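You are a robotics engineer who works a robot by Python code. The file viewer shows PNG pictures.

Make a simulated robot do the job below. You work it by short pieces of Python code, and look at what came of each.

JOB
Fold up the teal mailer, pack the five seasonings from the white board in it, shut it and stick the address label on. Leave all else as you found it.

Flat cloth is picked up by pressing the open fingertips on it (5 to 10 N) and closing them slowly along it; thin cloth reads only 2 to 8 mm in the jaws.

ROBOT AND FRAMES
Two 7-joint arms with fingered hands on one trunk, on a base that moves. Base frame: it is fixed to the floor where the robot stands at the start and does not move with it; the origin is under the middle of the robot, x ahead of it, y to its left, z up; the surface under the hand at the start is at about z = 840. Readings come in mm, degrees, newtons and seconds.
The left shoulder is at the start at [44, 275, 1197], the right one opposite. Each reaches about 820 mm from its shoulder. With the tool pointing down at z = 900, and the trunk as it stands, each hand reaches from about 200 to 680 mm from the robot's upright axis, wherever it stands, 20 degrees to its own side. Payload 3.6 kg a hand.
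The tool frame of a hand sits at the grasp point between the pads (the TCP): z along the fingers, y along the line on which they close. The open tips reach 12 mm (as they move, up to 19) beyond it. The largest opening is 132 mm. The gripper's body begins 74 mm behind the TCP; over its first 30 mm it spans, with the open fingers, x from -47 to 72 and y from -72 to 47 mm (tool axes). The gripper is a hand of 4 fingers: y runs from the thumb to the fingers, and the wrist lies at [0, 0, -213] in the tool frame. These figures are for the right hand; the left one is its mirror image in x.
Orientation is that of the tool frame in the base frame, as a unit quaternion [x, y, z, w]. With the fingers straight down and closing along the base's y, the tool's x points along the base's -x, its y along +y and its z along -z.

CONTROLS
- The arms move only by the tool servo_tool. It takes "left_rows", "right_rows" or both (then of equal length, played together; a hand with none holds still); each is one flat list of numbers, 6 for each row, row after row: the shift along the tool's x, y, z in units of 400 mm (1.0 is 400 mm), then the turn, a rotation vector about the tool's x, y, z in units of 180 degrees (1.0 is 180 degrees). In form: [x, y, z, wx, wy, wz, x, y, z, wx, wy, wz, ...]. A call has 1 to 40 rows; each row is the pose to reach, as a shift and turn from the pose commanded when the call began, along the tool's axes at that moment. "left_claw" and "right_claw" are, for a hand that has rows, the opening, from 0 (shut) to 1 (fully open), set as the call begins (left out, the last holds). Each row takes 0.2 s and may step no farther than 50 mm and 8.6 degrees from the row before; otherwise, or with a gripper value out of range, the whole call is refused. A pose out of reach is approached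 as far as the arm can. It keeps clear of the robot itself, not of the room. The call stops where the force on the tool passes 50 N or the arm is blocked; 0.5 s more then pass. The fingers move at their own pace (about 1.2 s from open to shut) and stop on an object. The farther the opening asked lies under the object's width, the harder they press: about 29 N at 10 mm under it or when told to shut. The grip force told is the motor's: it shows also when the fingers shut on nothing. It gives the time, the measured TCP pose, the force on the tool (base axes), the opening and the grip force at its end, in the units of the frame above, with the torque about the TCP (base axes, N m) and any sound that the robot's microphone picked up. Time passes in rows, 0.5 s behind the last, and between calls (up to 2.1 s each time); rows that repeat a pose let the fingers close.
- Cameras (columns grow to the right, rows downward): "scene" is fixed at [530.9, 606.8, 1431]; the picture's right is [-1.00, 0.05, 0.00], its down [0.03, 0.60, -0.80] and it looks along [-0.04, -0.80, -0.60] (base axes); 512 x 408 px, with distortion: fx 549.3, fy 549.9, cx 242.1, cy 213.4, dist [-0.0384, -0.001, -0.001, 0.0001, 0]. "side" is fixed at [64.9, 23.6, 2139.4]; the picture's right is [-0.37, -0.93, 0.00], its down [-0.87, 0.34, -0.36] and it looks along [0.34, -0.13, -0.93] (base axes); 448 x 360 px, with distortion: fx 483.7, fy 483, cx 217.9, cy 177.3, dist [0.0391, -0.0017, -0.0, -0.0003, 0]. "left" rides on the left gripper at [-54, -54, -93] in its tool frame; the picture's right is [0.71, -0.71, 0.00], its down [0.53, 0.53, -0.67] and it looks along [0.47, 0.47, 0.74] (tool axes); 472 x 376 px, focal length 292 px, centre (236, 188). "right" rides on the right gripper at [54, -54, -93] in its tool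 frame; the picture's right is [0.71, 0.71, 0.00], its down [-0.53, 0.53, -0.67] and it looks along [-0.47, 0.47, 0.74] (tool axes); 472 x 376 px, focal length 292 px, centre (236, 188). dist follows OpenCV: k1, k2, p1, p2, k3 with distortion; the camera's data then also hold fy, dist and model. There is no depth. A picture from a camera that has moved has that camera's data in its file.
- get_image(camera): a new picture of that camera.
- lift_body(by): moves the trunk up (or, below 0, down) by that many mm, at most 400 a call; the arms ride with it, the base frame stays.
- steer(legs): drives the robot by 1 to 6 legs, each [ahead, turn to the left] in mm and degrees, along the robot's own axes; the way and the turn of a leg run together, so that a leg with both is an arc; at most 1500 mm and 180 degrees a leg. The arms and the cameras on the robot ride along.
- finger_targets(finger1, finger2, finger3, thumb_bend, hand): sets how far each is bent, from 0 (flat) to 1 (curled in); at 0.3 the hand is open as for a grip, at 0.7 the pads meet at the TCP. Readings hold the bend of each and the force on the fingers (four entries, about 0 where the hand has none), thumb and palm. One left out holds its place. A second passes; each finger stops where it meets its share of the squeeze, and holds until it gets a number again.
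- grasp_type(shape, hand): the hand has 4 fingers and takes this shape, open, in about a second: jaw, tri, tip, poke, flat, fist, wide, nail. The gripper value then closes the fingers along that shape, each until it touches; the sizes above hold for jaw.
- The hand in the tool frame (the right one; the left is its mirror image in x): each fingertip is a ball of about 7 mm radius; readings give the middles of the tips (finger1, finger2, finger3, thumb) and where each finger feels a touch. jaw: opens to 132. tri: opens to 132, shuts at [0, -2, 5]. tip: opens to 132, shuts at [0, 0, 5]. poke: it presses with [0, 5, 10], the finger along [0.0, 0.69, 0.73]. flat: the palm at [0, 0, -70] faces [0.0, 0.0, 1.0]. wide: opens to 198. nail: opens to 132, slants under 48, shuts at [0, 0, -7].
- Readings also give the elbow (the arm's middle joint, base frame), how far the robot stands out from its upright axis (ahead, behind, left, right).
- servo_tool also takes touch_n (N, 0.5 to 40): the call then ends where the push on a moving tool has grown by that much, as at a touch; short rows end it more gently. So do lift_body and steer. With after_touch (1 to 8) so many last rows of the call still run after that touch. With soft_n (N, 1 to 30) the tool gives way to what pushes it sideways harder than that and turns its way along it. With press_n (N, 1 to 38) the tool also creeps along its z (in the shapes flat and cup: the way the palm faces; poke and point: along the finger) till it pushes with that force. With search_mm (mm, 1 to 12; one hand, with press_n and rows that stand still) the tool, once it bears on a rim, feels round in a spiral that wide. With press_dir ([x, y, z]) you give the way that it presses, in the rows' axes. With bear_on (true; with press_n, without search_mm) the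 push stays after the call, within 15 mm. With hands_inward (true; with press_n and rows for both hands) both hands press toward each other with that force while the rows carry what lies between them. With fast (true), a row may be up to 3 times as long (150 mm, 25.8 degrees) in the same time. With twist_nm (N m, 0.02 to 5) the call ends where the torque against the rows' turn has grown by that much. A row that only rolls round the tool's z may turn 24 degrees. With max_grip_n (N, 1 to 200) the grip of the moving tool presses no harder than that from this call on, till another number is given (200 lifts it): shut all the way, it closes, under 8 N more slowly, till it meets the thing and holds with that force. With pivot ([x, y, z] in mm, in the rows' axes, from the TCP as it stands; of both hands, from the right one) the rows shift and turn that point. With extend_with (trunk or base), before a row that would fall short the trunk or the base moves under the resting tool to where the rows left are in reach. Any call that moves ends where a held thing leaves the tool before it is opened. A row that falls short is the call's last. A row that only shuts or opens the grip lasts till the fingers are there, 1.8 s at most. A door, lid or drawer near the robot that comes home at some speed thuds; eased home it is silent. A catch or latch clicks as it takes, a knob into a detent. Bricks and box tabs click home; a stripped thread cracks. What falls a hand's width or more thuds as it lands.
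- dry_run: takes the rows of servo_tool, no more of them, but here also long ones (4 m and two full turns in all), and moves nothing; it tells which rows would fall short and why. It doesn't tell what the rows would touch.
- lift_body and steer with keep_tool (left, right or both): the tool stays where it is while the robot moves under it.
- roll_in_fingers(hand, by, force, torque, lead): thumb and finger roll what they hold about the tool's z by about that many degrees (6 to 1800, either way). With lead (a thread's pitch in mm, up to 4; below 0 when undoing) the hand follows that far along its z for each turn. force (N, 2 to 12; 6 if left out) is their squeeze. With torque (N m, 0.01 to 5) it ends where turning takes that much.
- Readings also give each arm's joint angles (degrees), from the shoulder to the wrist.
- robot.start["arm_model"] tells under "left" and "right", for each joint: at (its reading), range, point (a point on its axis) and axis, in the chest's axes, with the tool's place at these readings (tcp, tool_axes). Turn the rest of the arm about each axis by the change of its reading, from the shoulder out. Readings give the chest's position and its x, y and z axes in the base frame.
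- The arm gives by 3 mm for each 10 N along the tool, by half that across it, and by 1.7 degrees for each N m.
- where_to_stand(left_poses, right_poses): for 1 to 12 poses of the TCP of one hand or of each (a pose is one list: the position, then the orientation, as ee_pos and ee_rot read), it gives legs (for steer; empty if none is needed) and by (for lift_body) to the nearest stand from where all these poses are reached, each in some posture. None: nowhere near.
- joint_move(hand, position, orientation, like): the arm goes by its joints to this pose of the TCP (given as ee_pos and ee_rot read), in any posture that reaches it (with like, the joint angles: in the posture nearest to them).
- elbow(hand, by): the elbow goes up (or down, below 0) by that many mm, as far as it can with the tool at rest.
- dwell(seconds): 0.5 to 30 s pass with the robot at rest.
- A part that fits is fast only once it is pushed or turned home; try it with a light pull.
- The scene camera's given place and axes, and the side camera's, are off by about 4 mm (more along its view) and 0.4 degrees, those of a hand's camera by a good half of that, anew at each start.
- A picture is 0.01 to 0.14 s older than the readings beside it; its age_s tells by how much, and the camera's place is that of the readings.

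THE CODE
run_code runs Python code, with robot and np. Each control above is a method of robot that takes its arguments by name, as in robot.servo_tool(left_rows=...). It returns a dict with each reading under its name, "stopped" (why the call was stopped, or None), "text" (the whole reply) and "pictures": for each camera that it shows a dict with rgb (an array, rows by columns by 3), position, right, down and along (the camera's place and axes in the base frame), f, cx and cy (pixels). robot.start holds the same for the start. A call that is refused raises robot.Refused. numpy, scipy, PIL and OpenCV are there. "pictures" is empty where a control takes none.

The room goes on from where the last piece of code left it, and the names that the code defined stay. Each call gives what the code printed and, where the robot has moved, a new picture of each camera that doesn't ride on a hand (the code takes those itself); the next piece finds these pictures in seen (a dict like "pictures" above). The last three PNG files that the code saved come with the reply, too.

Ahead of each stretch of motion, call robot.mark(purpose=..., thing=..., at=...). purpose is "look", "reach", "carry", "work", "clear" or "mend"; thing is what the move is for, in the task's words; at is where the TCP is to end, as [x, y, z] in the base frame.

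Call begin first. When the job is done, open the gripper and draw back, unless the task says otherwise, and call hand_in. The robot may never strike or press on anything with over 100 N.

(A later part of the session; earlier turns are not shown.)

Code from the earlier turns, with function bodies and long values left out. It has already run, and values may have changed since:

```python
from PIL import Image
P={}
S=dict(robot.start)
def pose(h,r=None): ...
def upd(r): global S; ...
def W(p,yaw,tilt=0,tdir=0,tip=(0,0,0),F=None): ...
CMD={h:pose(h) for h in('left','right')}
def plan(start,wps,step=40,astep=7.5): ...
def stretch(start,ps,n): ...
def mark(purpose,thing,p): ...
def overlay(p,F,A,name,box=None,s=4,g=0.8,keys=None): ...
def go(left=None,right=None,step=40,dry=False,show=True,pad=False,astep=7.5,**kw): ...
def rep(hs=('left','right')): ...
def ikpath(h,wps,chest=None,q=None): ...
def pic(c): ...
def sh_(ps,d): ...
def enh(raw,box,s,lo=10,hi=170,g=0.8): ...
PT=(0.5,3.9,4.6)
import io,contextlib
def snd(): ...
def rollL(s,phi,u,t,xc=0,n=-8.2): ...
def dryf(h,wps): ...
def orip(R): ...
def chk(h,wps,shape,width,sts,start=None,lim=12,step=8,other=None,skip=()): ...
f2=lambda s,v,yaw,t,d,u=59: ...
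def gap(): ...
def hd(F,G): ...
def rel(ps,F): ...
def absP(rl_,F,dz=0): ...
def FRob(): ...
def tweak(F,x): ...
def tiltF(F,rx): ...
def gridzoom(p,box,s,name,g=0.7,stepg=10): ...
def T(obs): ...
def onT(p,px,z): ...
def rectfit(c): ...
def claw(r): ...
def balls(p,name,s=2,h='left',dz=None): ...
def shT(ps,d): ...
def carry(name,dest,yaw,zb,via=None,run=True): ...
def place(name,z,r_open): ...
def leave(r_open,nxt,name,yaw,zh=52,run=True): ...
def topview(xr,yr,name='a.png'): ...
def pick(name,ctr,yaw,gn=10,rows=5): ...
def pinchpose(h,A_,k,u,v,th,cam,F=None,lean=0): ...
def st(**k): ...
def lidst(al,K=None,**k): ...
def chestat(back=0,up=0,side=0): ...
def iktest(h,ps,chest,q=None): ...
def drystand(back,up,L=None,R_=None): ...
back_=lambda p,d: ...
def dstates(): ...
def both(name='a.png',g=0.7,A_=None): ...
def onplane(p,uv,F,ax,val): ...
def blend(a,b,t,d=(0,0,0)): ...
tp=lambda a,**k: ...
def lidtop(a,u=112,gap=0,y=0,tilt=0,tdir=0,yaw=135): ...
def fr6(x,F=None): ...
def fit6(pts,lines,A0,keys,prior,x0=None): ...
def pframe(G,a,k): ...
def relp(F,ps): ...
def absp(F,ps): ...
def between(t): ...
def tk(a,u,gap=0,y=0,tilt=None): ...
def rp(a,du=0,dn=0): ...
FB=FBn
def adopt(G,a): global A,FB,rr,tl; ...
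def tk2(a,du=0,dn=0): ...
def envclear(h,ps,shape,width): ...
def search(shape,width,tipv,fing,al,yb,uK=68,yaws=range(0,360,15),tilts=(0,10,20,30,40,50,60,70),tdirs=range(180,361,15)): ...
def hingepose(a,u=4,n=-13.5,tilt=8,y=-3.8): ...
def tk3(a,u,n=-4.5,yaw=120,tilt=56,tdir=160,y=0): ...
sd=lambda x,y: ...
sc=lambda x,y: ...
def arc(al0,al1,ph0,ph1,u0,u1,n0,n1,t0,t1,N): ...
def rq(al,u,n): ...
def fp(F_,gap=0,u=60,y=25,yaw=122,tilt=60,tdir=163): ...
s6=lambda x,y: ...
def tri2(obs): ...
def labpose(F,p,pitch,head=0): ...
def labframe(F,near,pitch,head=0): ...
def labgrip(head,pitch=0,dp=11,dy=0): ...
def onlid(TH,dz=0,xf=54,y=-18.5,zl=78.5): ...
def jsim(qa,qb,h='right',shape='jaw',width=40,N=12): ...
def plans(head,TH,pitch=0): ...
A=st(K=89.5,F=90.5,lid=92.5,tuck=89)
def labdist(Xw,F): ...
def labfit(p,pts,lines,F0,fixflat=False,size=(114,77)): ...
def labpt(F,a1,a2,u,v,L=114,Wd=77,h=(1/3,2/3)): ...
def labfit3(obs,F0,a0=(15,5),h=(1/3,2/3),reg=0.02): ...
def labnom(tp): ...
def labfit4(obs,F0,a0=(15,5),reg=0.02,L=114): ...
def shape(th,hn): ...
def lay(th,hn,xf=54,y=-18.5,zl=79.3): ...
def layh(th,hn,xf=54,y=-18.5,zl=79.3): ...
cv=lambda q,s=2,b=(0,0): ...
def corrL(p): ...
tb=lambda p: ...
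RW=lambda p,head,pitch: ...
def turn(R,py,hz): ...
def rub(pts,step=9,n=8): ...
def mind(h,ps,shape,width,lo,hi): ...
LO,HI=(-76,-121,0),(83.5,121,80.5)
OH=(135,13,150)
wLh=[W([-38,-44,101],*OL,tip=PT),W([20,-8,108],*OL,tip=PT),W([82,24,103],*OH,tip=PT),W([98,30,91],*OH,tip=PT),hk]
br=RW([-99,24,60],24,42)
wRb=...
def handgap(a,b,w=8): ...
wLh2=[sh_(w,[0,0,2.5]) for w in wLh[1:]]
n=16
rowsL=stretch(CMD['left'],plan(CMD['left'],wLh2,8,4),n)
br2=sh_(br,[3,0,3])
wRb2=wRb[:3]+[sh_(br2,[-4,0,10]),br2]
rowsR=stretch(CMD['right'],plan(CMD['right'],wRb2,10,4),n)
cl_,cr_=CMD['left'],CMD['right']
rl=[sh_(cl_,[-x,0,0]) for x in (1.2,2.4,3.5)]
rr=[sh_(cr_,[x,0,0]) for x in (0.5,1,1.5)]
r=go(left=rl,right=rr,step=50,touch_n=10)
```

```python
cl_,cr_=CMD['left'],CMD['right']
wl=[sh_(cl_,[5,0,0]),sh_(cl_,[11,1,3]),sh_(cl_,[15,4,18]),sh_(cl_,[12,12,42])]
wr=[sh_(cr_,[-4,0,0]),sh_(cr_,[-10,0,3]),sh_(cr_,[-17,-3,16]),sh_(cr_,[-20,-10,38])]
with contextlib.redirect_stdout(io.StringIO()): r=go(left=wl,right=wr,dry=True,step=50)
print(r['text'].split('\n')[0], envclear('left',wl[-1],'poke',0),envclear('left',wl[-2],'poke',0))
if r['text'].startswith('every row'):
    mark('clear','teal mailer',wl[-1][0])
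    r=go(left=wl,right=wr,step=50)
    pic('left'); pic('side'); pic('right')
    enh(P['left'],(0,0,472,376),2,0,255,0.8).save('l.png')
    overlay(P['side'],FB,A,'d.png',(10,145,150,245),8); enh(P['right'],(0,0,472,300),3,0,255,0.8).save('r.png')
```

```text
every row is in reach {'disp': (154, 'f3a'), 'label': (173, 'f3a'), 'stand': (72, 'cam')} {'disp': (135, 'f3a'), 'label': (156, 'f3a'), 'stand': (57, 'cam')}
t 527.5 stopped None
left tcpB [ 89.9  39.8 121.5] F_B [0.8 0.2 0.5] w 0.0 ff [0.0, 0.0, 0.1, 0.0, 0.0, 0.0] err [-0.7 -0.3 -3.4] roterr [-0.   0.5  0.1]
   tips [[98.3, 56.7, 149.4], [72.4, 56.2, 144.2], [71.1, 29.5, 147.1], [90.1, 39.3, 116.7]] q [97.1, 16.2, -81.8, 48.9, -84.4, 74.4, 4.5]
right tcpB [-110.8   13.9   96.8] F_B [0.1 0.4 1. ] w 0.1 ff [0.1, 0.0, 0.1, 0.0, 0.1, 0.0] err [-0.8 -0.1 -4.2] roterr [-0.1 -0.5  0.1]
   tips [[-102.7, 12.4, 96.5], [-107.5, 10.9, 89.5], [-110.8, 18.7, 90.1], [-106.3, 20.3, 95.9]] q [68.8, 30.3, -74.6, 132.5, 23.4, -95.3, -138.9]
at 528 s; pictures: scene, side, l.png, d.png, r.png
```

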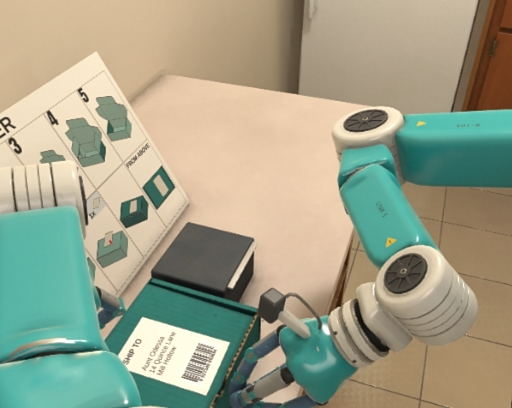

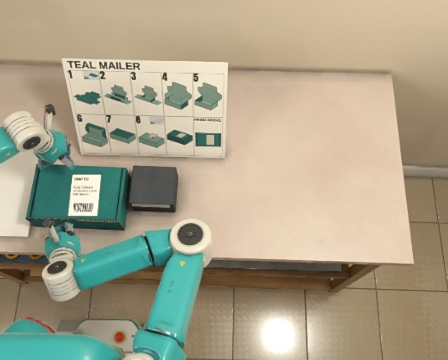

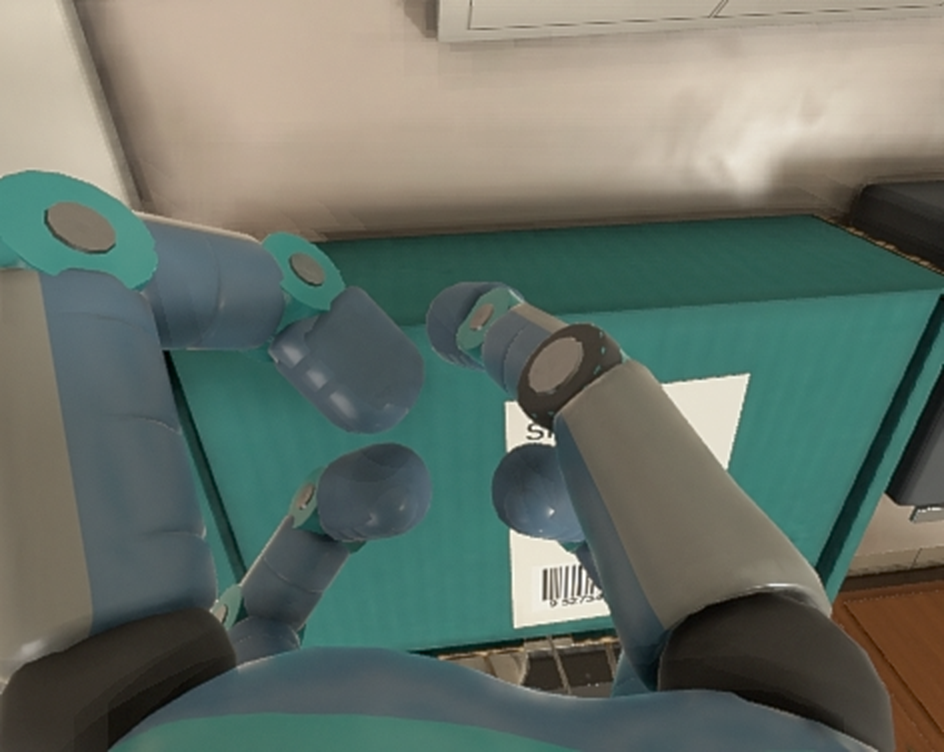

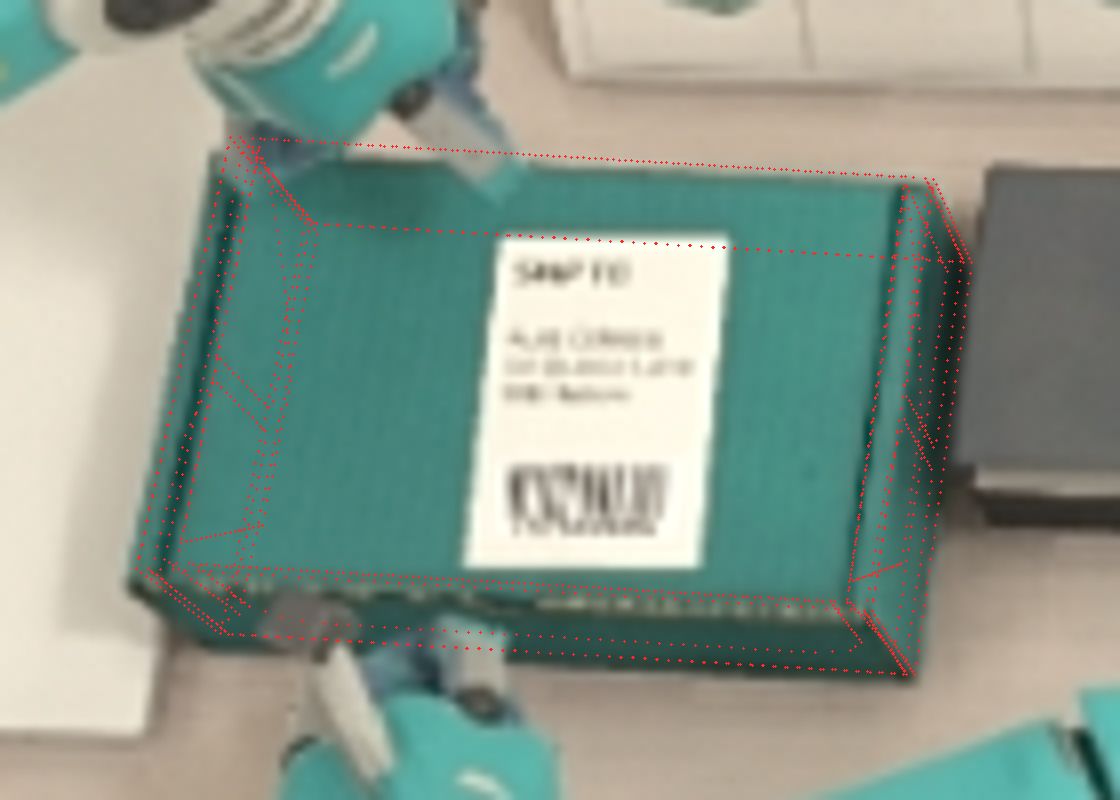

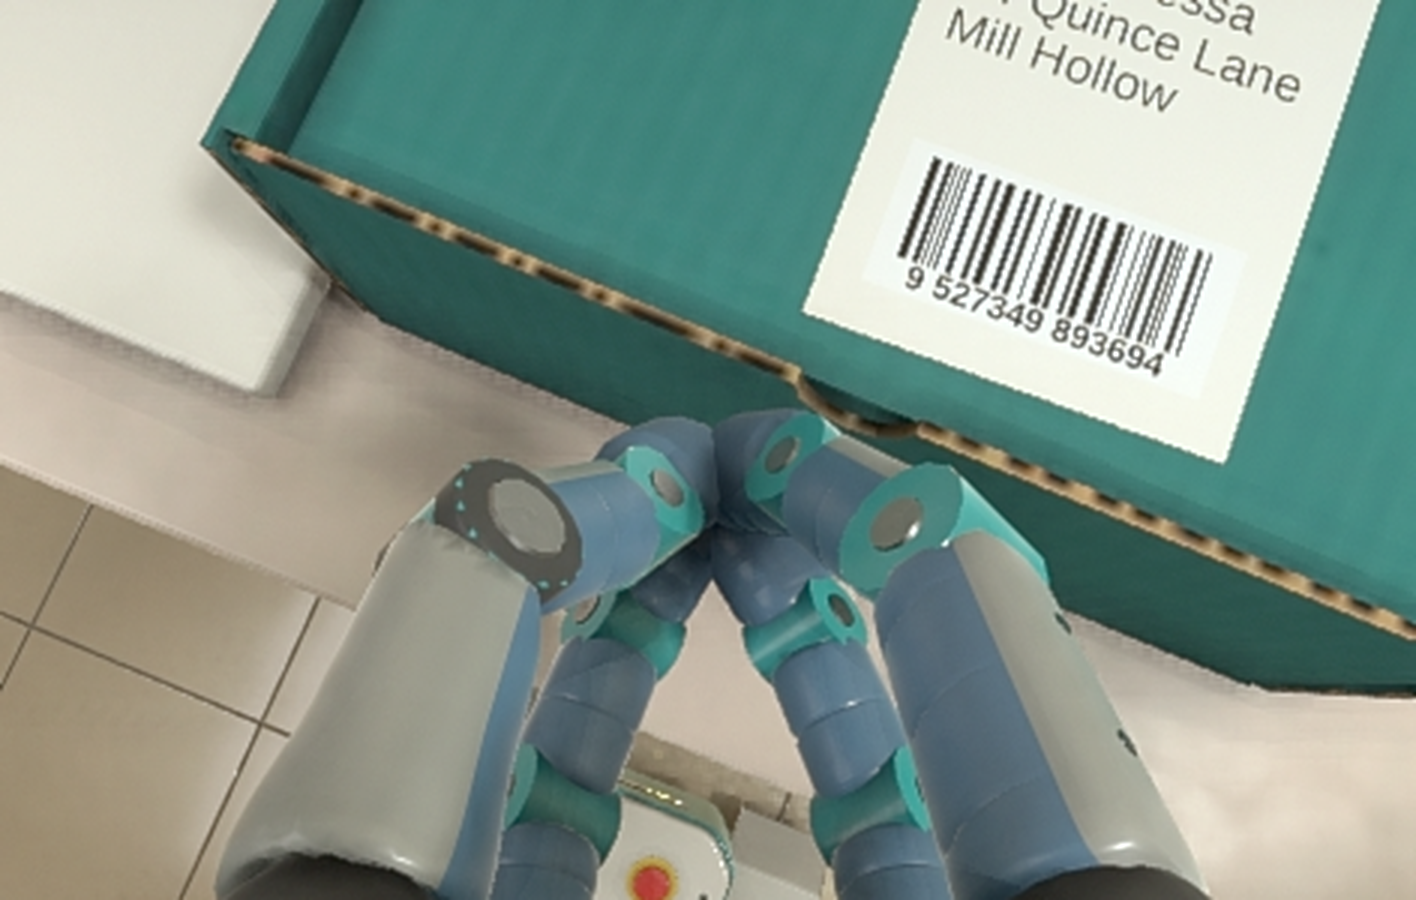

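```python
LO2,HI2=(-84,-123,0),(76,123,81)
OE=(130,20,150)
wl=[W([62,80,165],*OH,tip=PT),W([10,150,212],*OE,tip=PT),W([-35,205,235],*OE,tip=PT)]
wr=[RW([-110,-10,150],24,46),RW([-92,-70,205],24,52),RW([-72,-135,240],24,56)]
n=11
rowsL=stretch(CMD['left'],plan(CMD['left'],wl,8,4),n); rowsR=stretch(CMD['right'],plan(CMD['right'],wr,8,4),n)
ikpath('left',wl); ikpath('right',wr)
for a,b in zip(rowsL,rowsR):
    print(list(mind('left',a,'poke',0,LO2,HI2).items())[0],envclear('left',a,'poke',0)['stand'],list(mind('right',sh_(b,[0,0,-4]),'jaw',132,LO2,HI2).items())[0],envclear('right',b,'jaw',132)['disp'],round(handgap(a,b,132)))
print(mind('left',wl[-1],'jaw',132,LO2,HI2),envclear('left',wl[-1],'jaw',132))
with contextlib.redirect_stdout(io.StringIO()): r=go(left=rowsL,right=rowsR,dry=True,step=50,astep=8.6)
print(r['text'].split('\n')[0])
```

```text
0 [101.  29. -84.  67. -81.  75.  11.] err 0 0 elbow [-138.  945.  387.]
1 [104.  52. -84.  97. -82.  69.  15.] err 0 0 elbow [-173. 1054.  429.]
2 [105.  65. -83. 109. -79.  70.  14.] err 0 0 elbow [-213. 1112.  444.]
0 [  91.   41.  -81.  136.   45.  -85. -127.] err 0 0 elbow [-168.  287.  352.]
1 [ 109.   59.  -89.  137.   66.  -67. -136.] err 0 0 elbow [-226.  227.  453.]
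2 [ 111.   73.  -89.  133.   81.  -62. -157.] err 0 0 elbow [-282.  172.  463.]
('thT', 46.2) (88, 'cam') ('f2T', 27.1) (112, 'f2T') 86
('thT', 60.6) (106, 'cam') ('f2T', 29.9) (108, 'f2T') 88
('thT', 75.3) (124, 'cam') ('f2T', 38.4) (107, 'f2T') 96
('thT', 86.2) (146, 'cam') ('f2T', 46.0) (103, 'f2T') 82
('thT', 96.8) (168, 'thT') ('f2T', 55.8) (103, 'f2T') 77
('thT', 107.4) (189, 'thT') ('f2T', 67.0) (106, 'f2T') 86
('thT', 119.1) (209, 'thT') ('f2T', 79.5) (112, 'f2T') 105
('thT', 130.8) (230, 'thT') ('f2T', 91.0) (118, 'f2T') 133
('thT', 141.8) (251, 'thT') ('f2T', 104.7) (124, 'f2T') 164
('thT', 153.9) (272, 'thT') ('f3T', 116.0) (130, 'f2T') 197
('thT', 166.8) (293, 'thT') ('f3T', 123.2) (137, 'f2T') 231
{'f3T': 142.8, 'f3c': 151.9, 'f3b': 160.6, 'thT': 173.2} {'disp': (324, 'f3T'), 'label': (341, 'f3T'), 'stand': (241, 'thT')}
every row is in reach
at 528 s; pictures: scene, side
```

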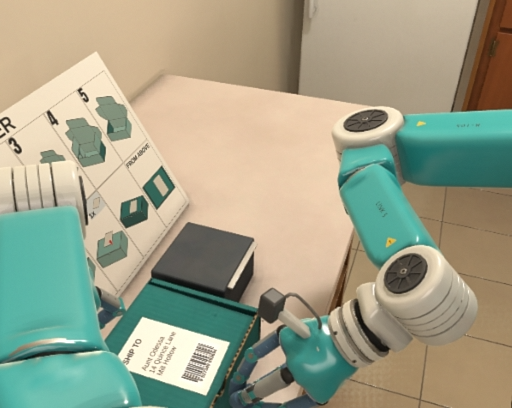

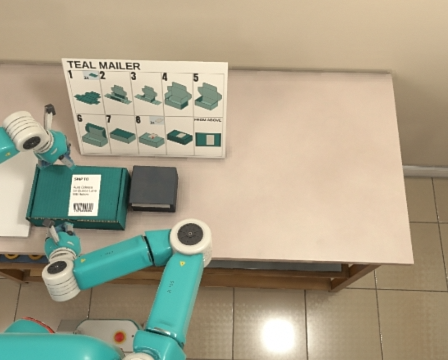

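```python
wl=[W([62,75,165],*OH,tip=PT),W([20,125,205],*OE,tip=PT),W([-15,160,222],*OE,tip=PT)]
wr=[RW([-110,-10,150],24,46),RW([-92,-70,205],24,50),RW([-76,-125,232],26,52)]
n=10
rowsL=stretch(CMD['left'],plan(CMD['left'],wl,8,4),n); rowsR=stretch(CMD['right'],plan(CMD['right'],wr,8,4),n)
print([round(handgap(a,b,132)) for a,b in zip(rowsL,rowsR)],mind('left',wl[-1],'jaw',132,LO2,HI2))
with contextlib.redirect_stdout(io.StringIO()): r=go(left=rowsL,right=rowsR,dry=True,step=50,astep=8.6)
print(r['text'].split('\n')[0])
if r['text'].startswith('every row'):
    mark('clear','teal mailer',rowsL[-1][0])
    r=go(left=rowsL,right=rowsR,step=50,astep=8.6,right_claw=1.0)
    r=upd(robot.grasp_type(shape='jaw',hand='left')); rep()
    pic('left'); pic('side'); pic('right'); pic('scene')
    enh(P['left'],(0,0,472,376),2,0,255,0.8).save('l.png')
    enh(P['side'],(0,130,200,260),6,0,255,0.9).save('d.png'); enh(P['right'],(0,0,472,376),2,0,255,0.8).save('r.png')
```

```text
[85, 86, 92, 82, 73, 77, 92, 116, 143, 173] {'f3T': 126.4, 'f3c': 134.9, 'f2T': 140.7, 'f3b': 142.8}
every row is in reach
t 530.0 stopped None
left tcpB [-13.6 157.9 224.2] F_B [-0.6  0.5  0.3] w 0.0 ff [0.0, 0.1, 0.0, 0.0, 0.1, 0.1] err [ 0.1 -0.3 -3.4] roterr [-0.   0.   0.1]
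   tips [[-7.4, 175.3, 252.4], [-32.4, 176.6, 243.8], [-36.3, 150.3, 247.5], [-12.9, 157.1, 219.5]] q [99.9, 54.7, -76.3, 103.1, -85.2, 74.6, 18.7]
right tcpB [ -78.1 -125.8  227.2] F_B [-0.  -0.2  0.4] w 131.7 ff [0.0, 0.0, 0.1, 0.1, 0.0, 0.1] err [-2.1 -0.8 -4.8] roterr [ 0.1 -0.4 -0. ]
   tips [[-16.4, -153.1, 255.1], [-89.1, -188.1, 191.3], [-134.5, -95.9, 191.2], [-61.1, -60.0, 256.0]] q [71.2, 60.6, -42.8, 136.6, 68.5, -89.4, -161.8]
t 530.9 stopped None
left tcpB [-13.4 157.9 224.1] F_B [-0.2  0.1  0.1] w 127.1 ff [0.1, 0.0, 0.0, 0.1, 0.0, 0.1] err [ 0.3 -0.3 -3.5] roterr [0.1 0.1 0.1]
   tips [[41.6, 202.7, 226.7], [-53.4, 209.1, 196.0], [-64.0, 110.2, 210.2], [29.3, 104.8, 241.3]] q [99.9, 54.6, -76.3, 103.0, -85.1, 74.7, 18.6]
right tcpB [ -78.1 -125.4  227.3] F_B [ 0.8  0.2 -0.1] w 131.7 ff [0.0, 0.0, 0.0, 0.0, 0.1, 0.1] err [-2.1 -0.4 -4.7] roterr [ 0.2 -0.4 -0.1]
   tips [[-16.5, -152.8, 255.1], [-89.3, -187.7, 191.4], [-134.5, -95.4, 191.3], [-61.1, -59.6, 256.1]] q [71.3, 60.6, -42.8, 136.7, 68.4, -89.5, -161.7]
at 531 s; pictures: scene, side, l.png, d.png, r.png
```

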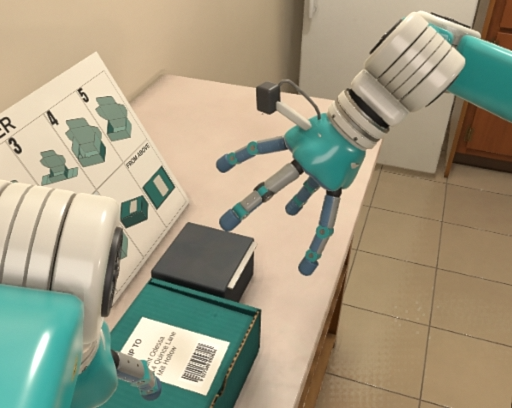

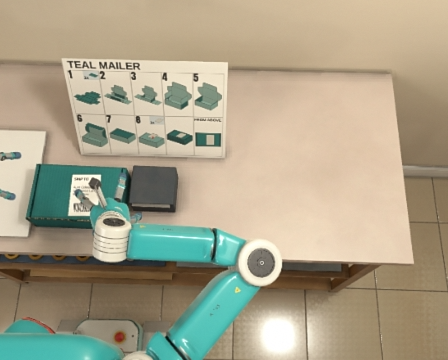

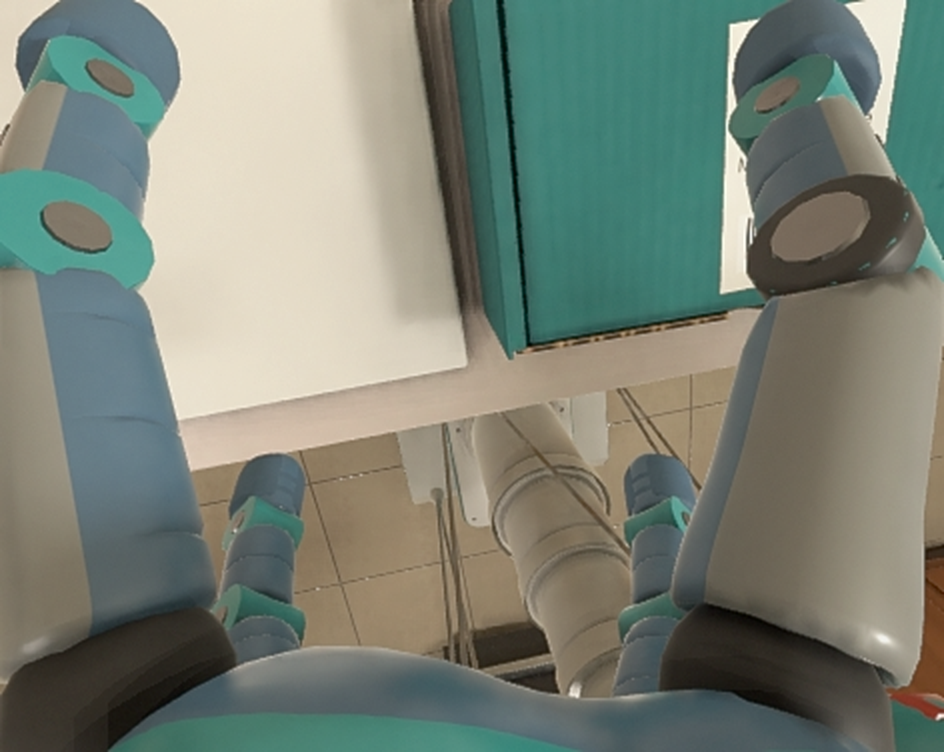

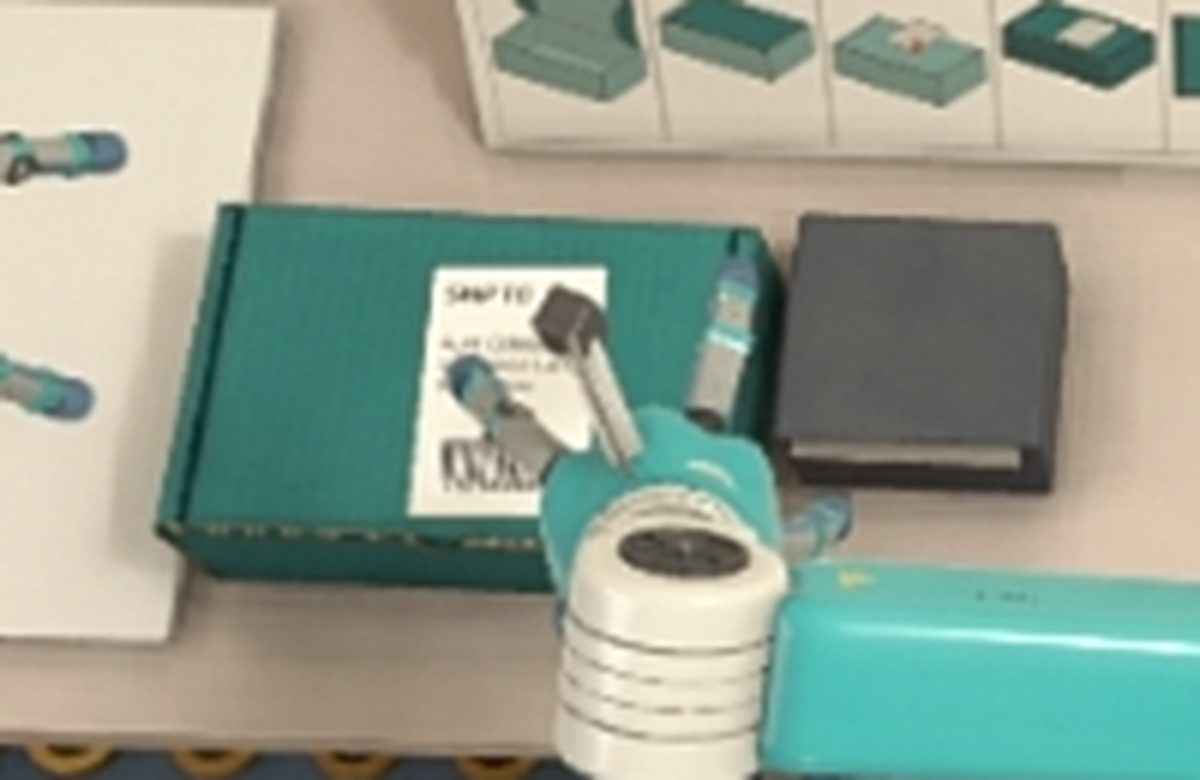

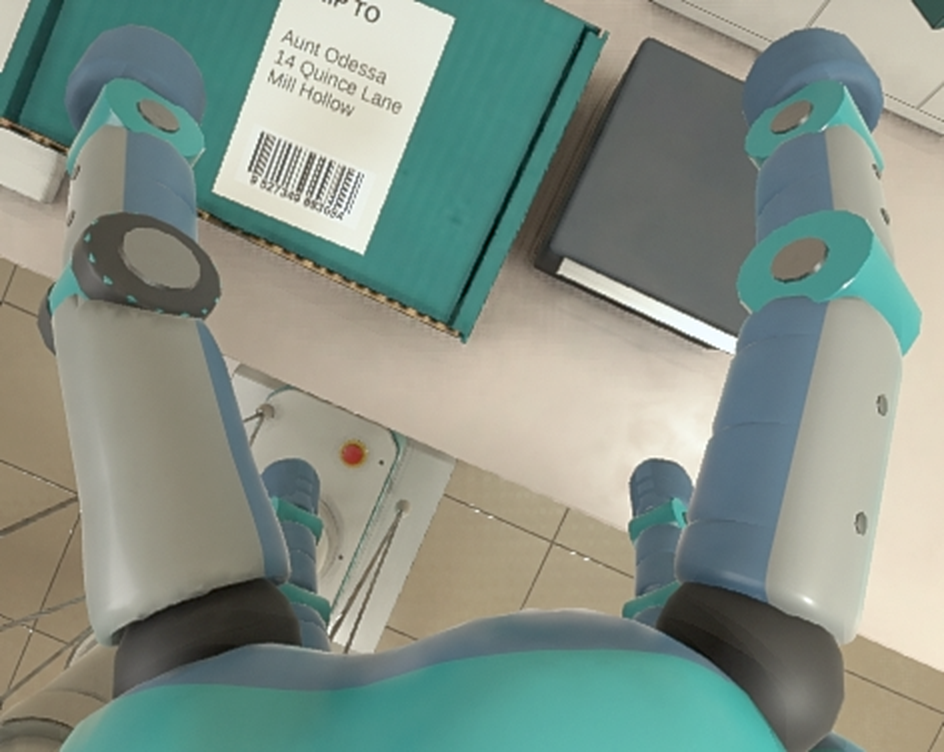

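```python
st=robot.start['pictures']
a=np.hstack([np.asarray(st['side']['rgb']),np.asarray(P['side']['rgb'])]); Image.fromarray(a).resize((a.shape[1]*3//2,a.shape[0]*3//2),Image.BICUBIC).save('cmp_side.png')
a=np.hstack([np.asarray(st['scene']['rgb']),np.asarray(P['scene']['rgb'])]); Image.fromarray(a).resize((a.shape[1]*4//3,a.shape[0]*4//3),Image.BICUBIC).save('cmp_scene.png')
print([l for l in S['text'].split('\n') if 'stops' in l])
```

```text
['stops so far: 1, the hardest at 54 N']
at 531 s; pictures: cmp_side.png, cmp_scene.png
```

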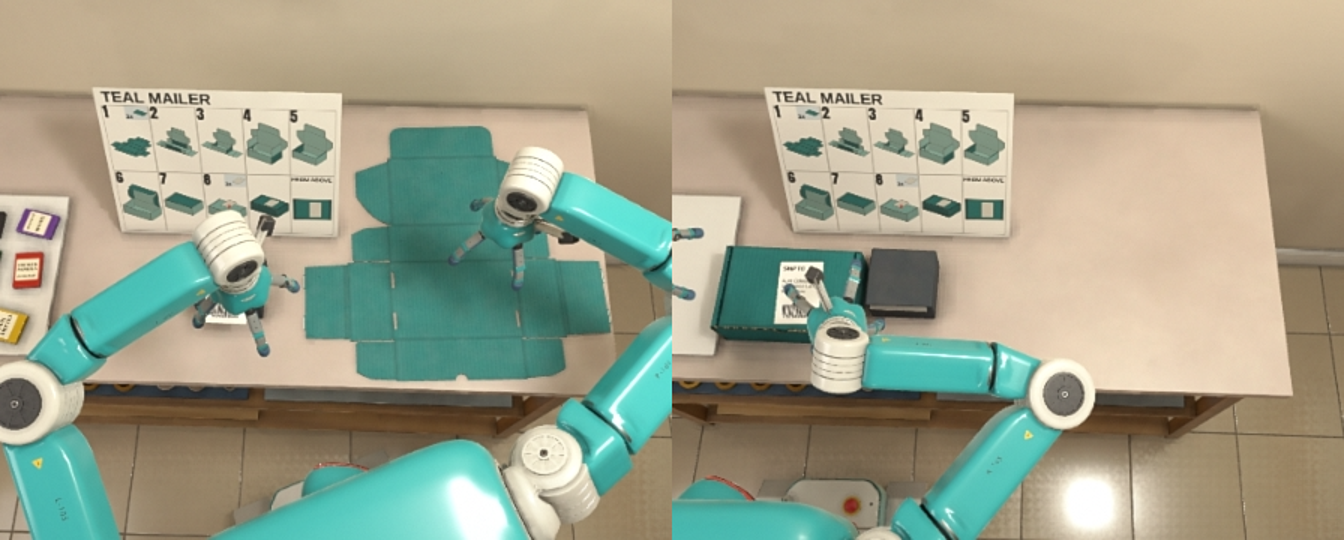

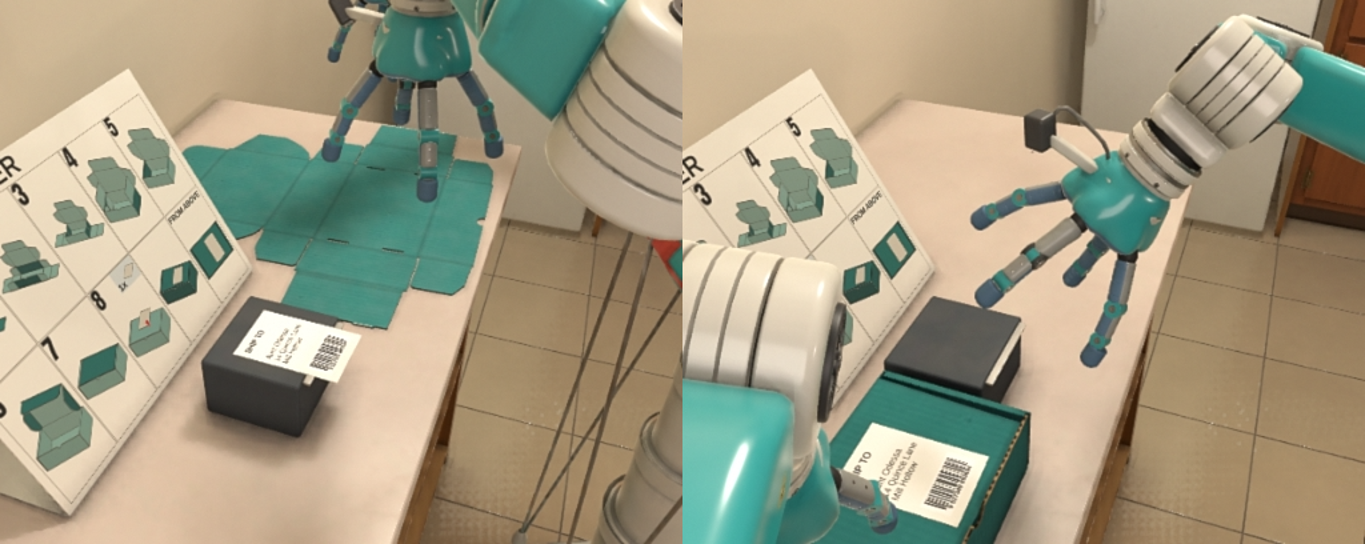

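Request:
hand_in()

```text
Handed in.
```

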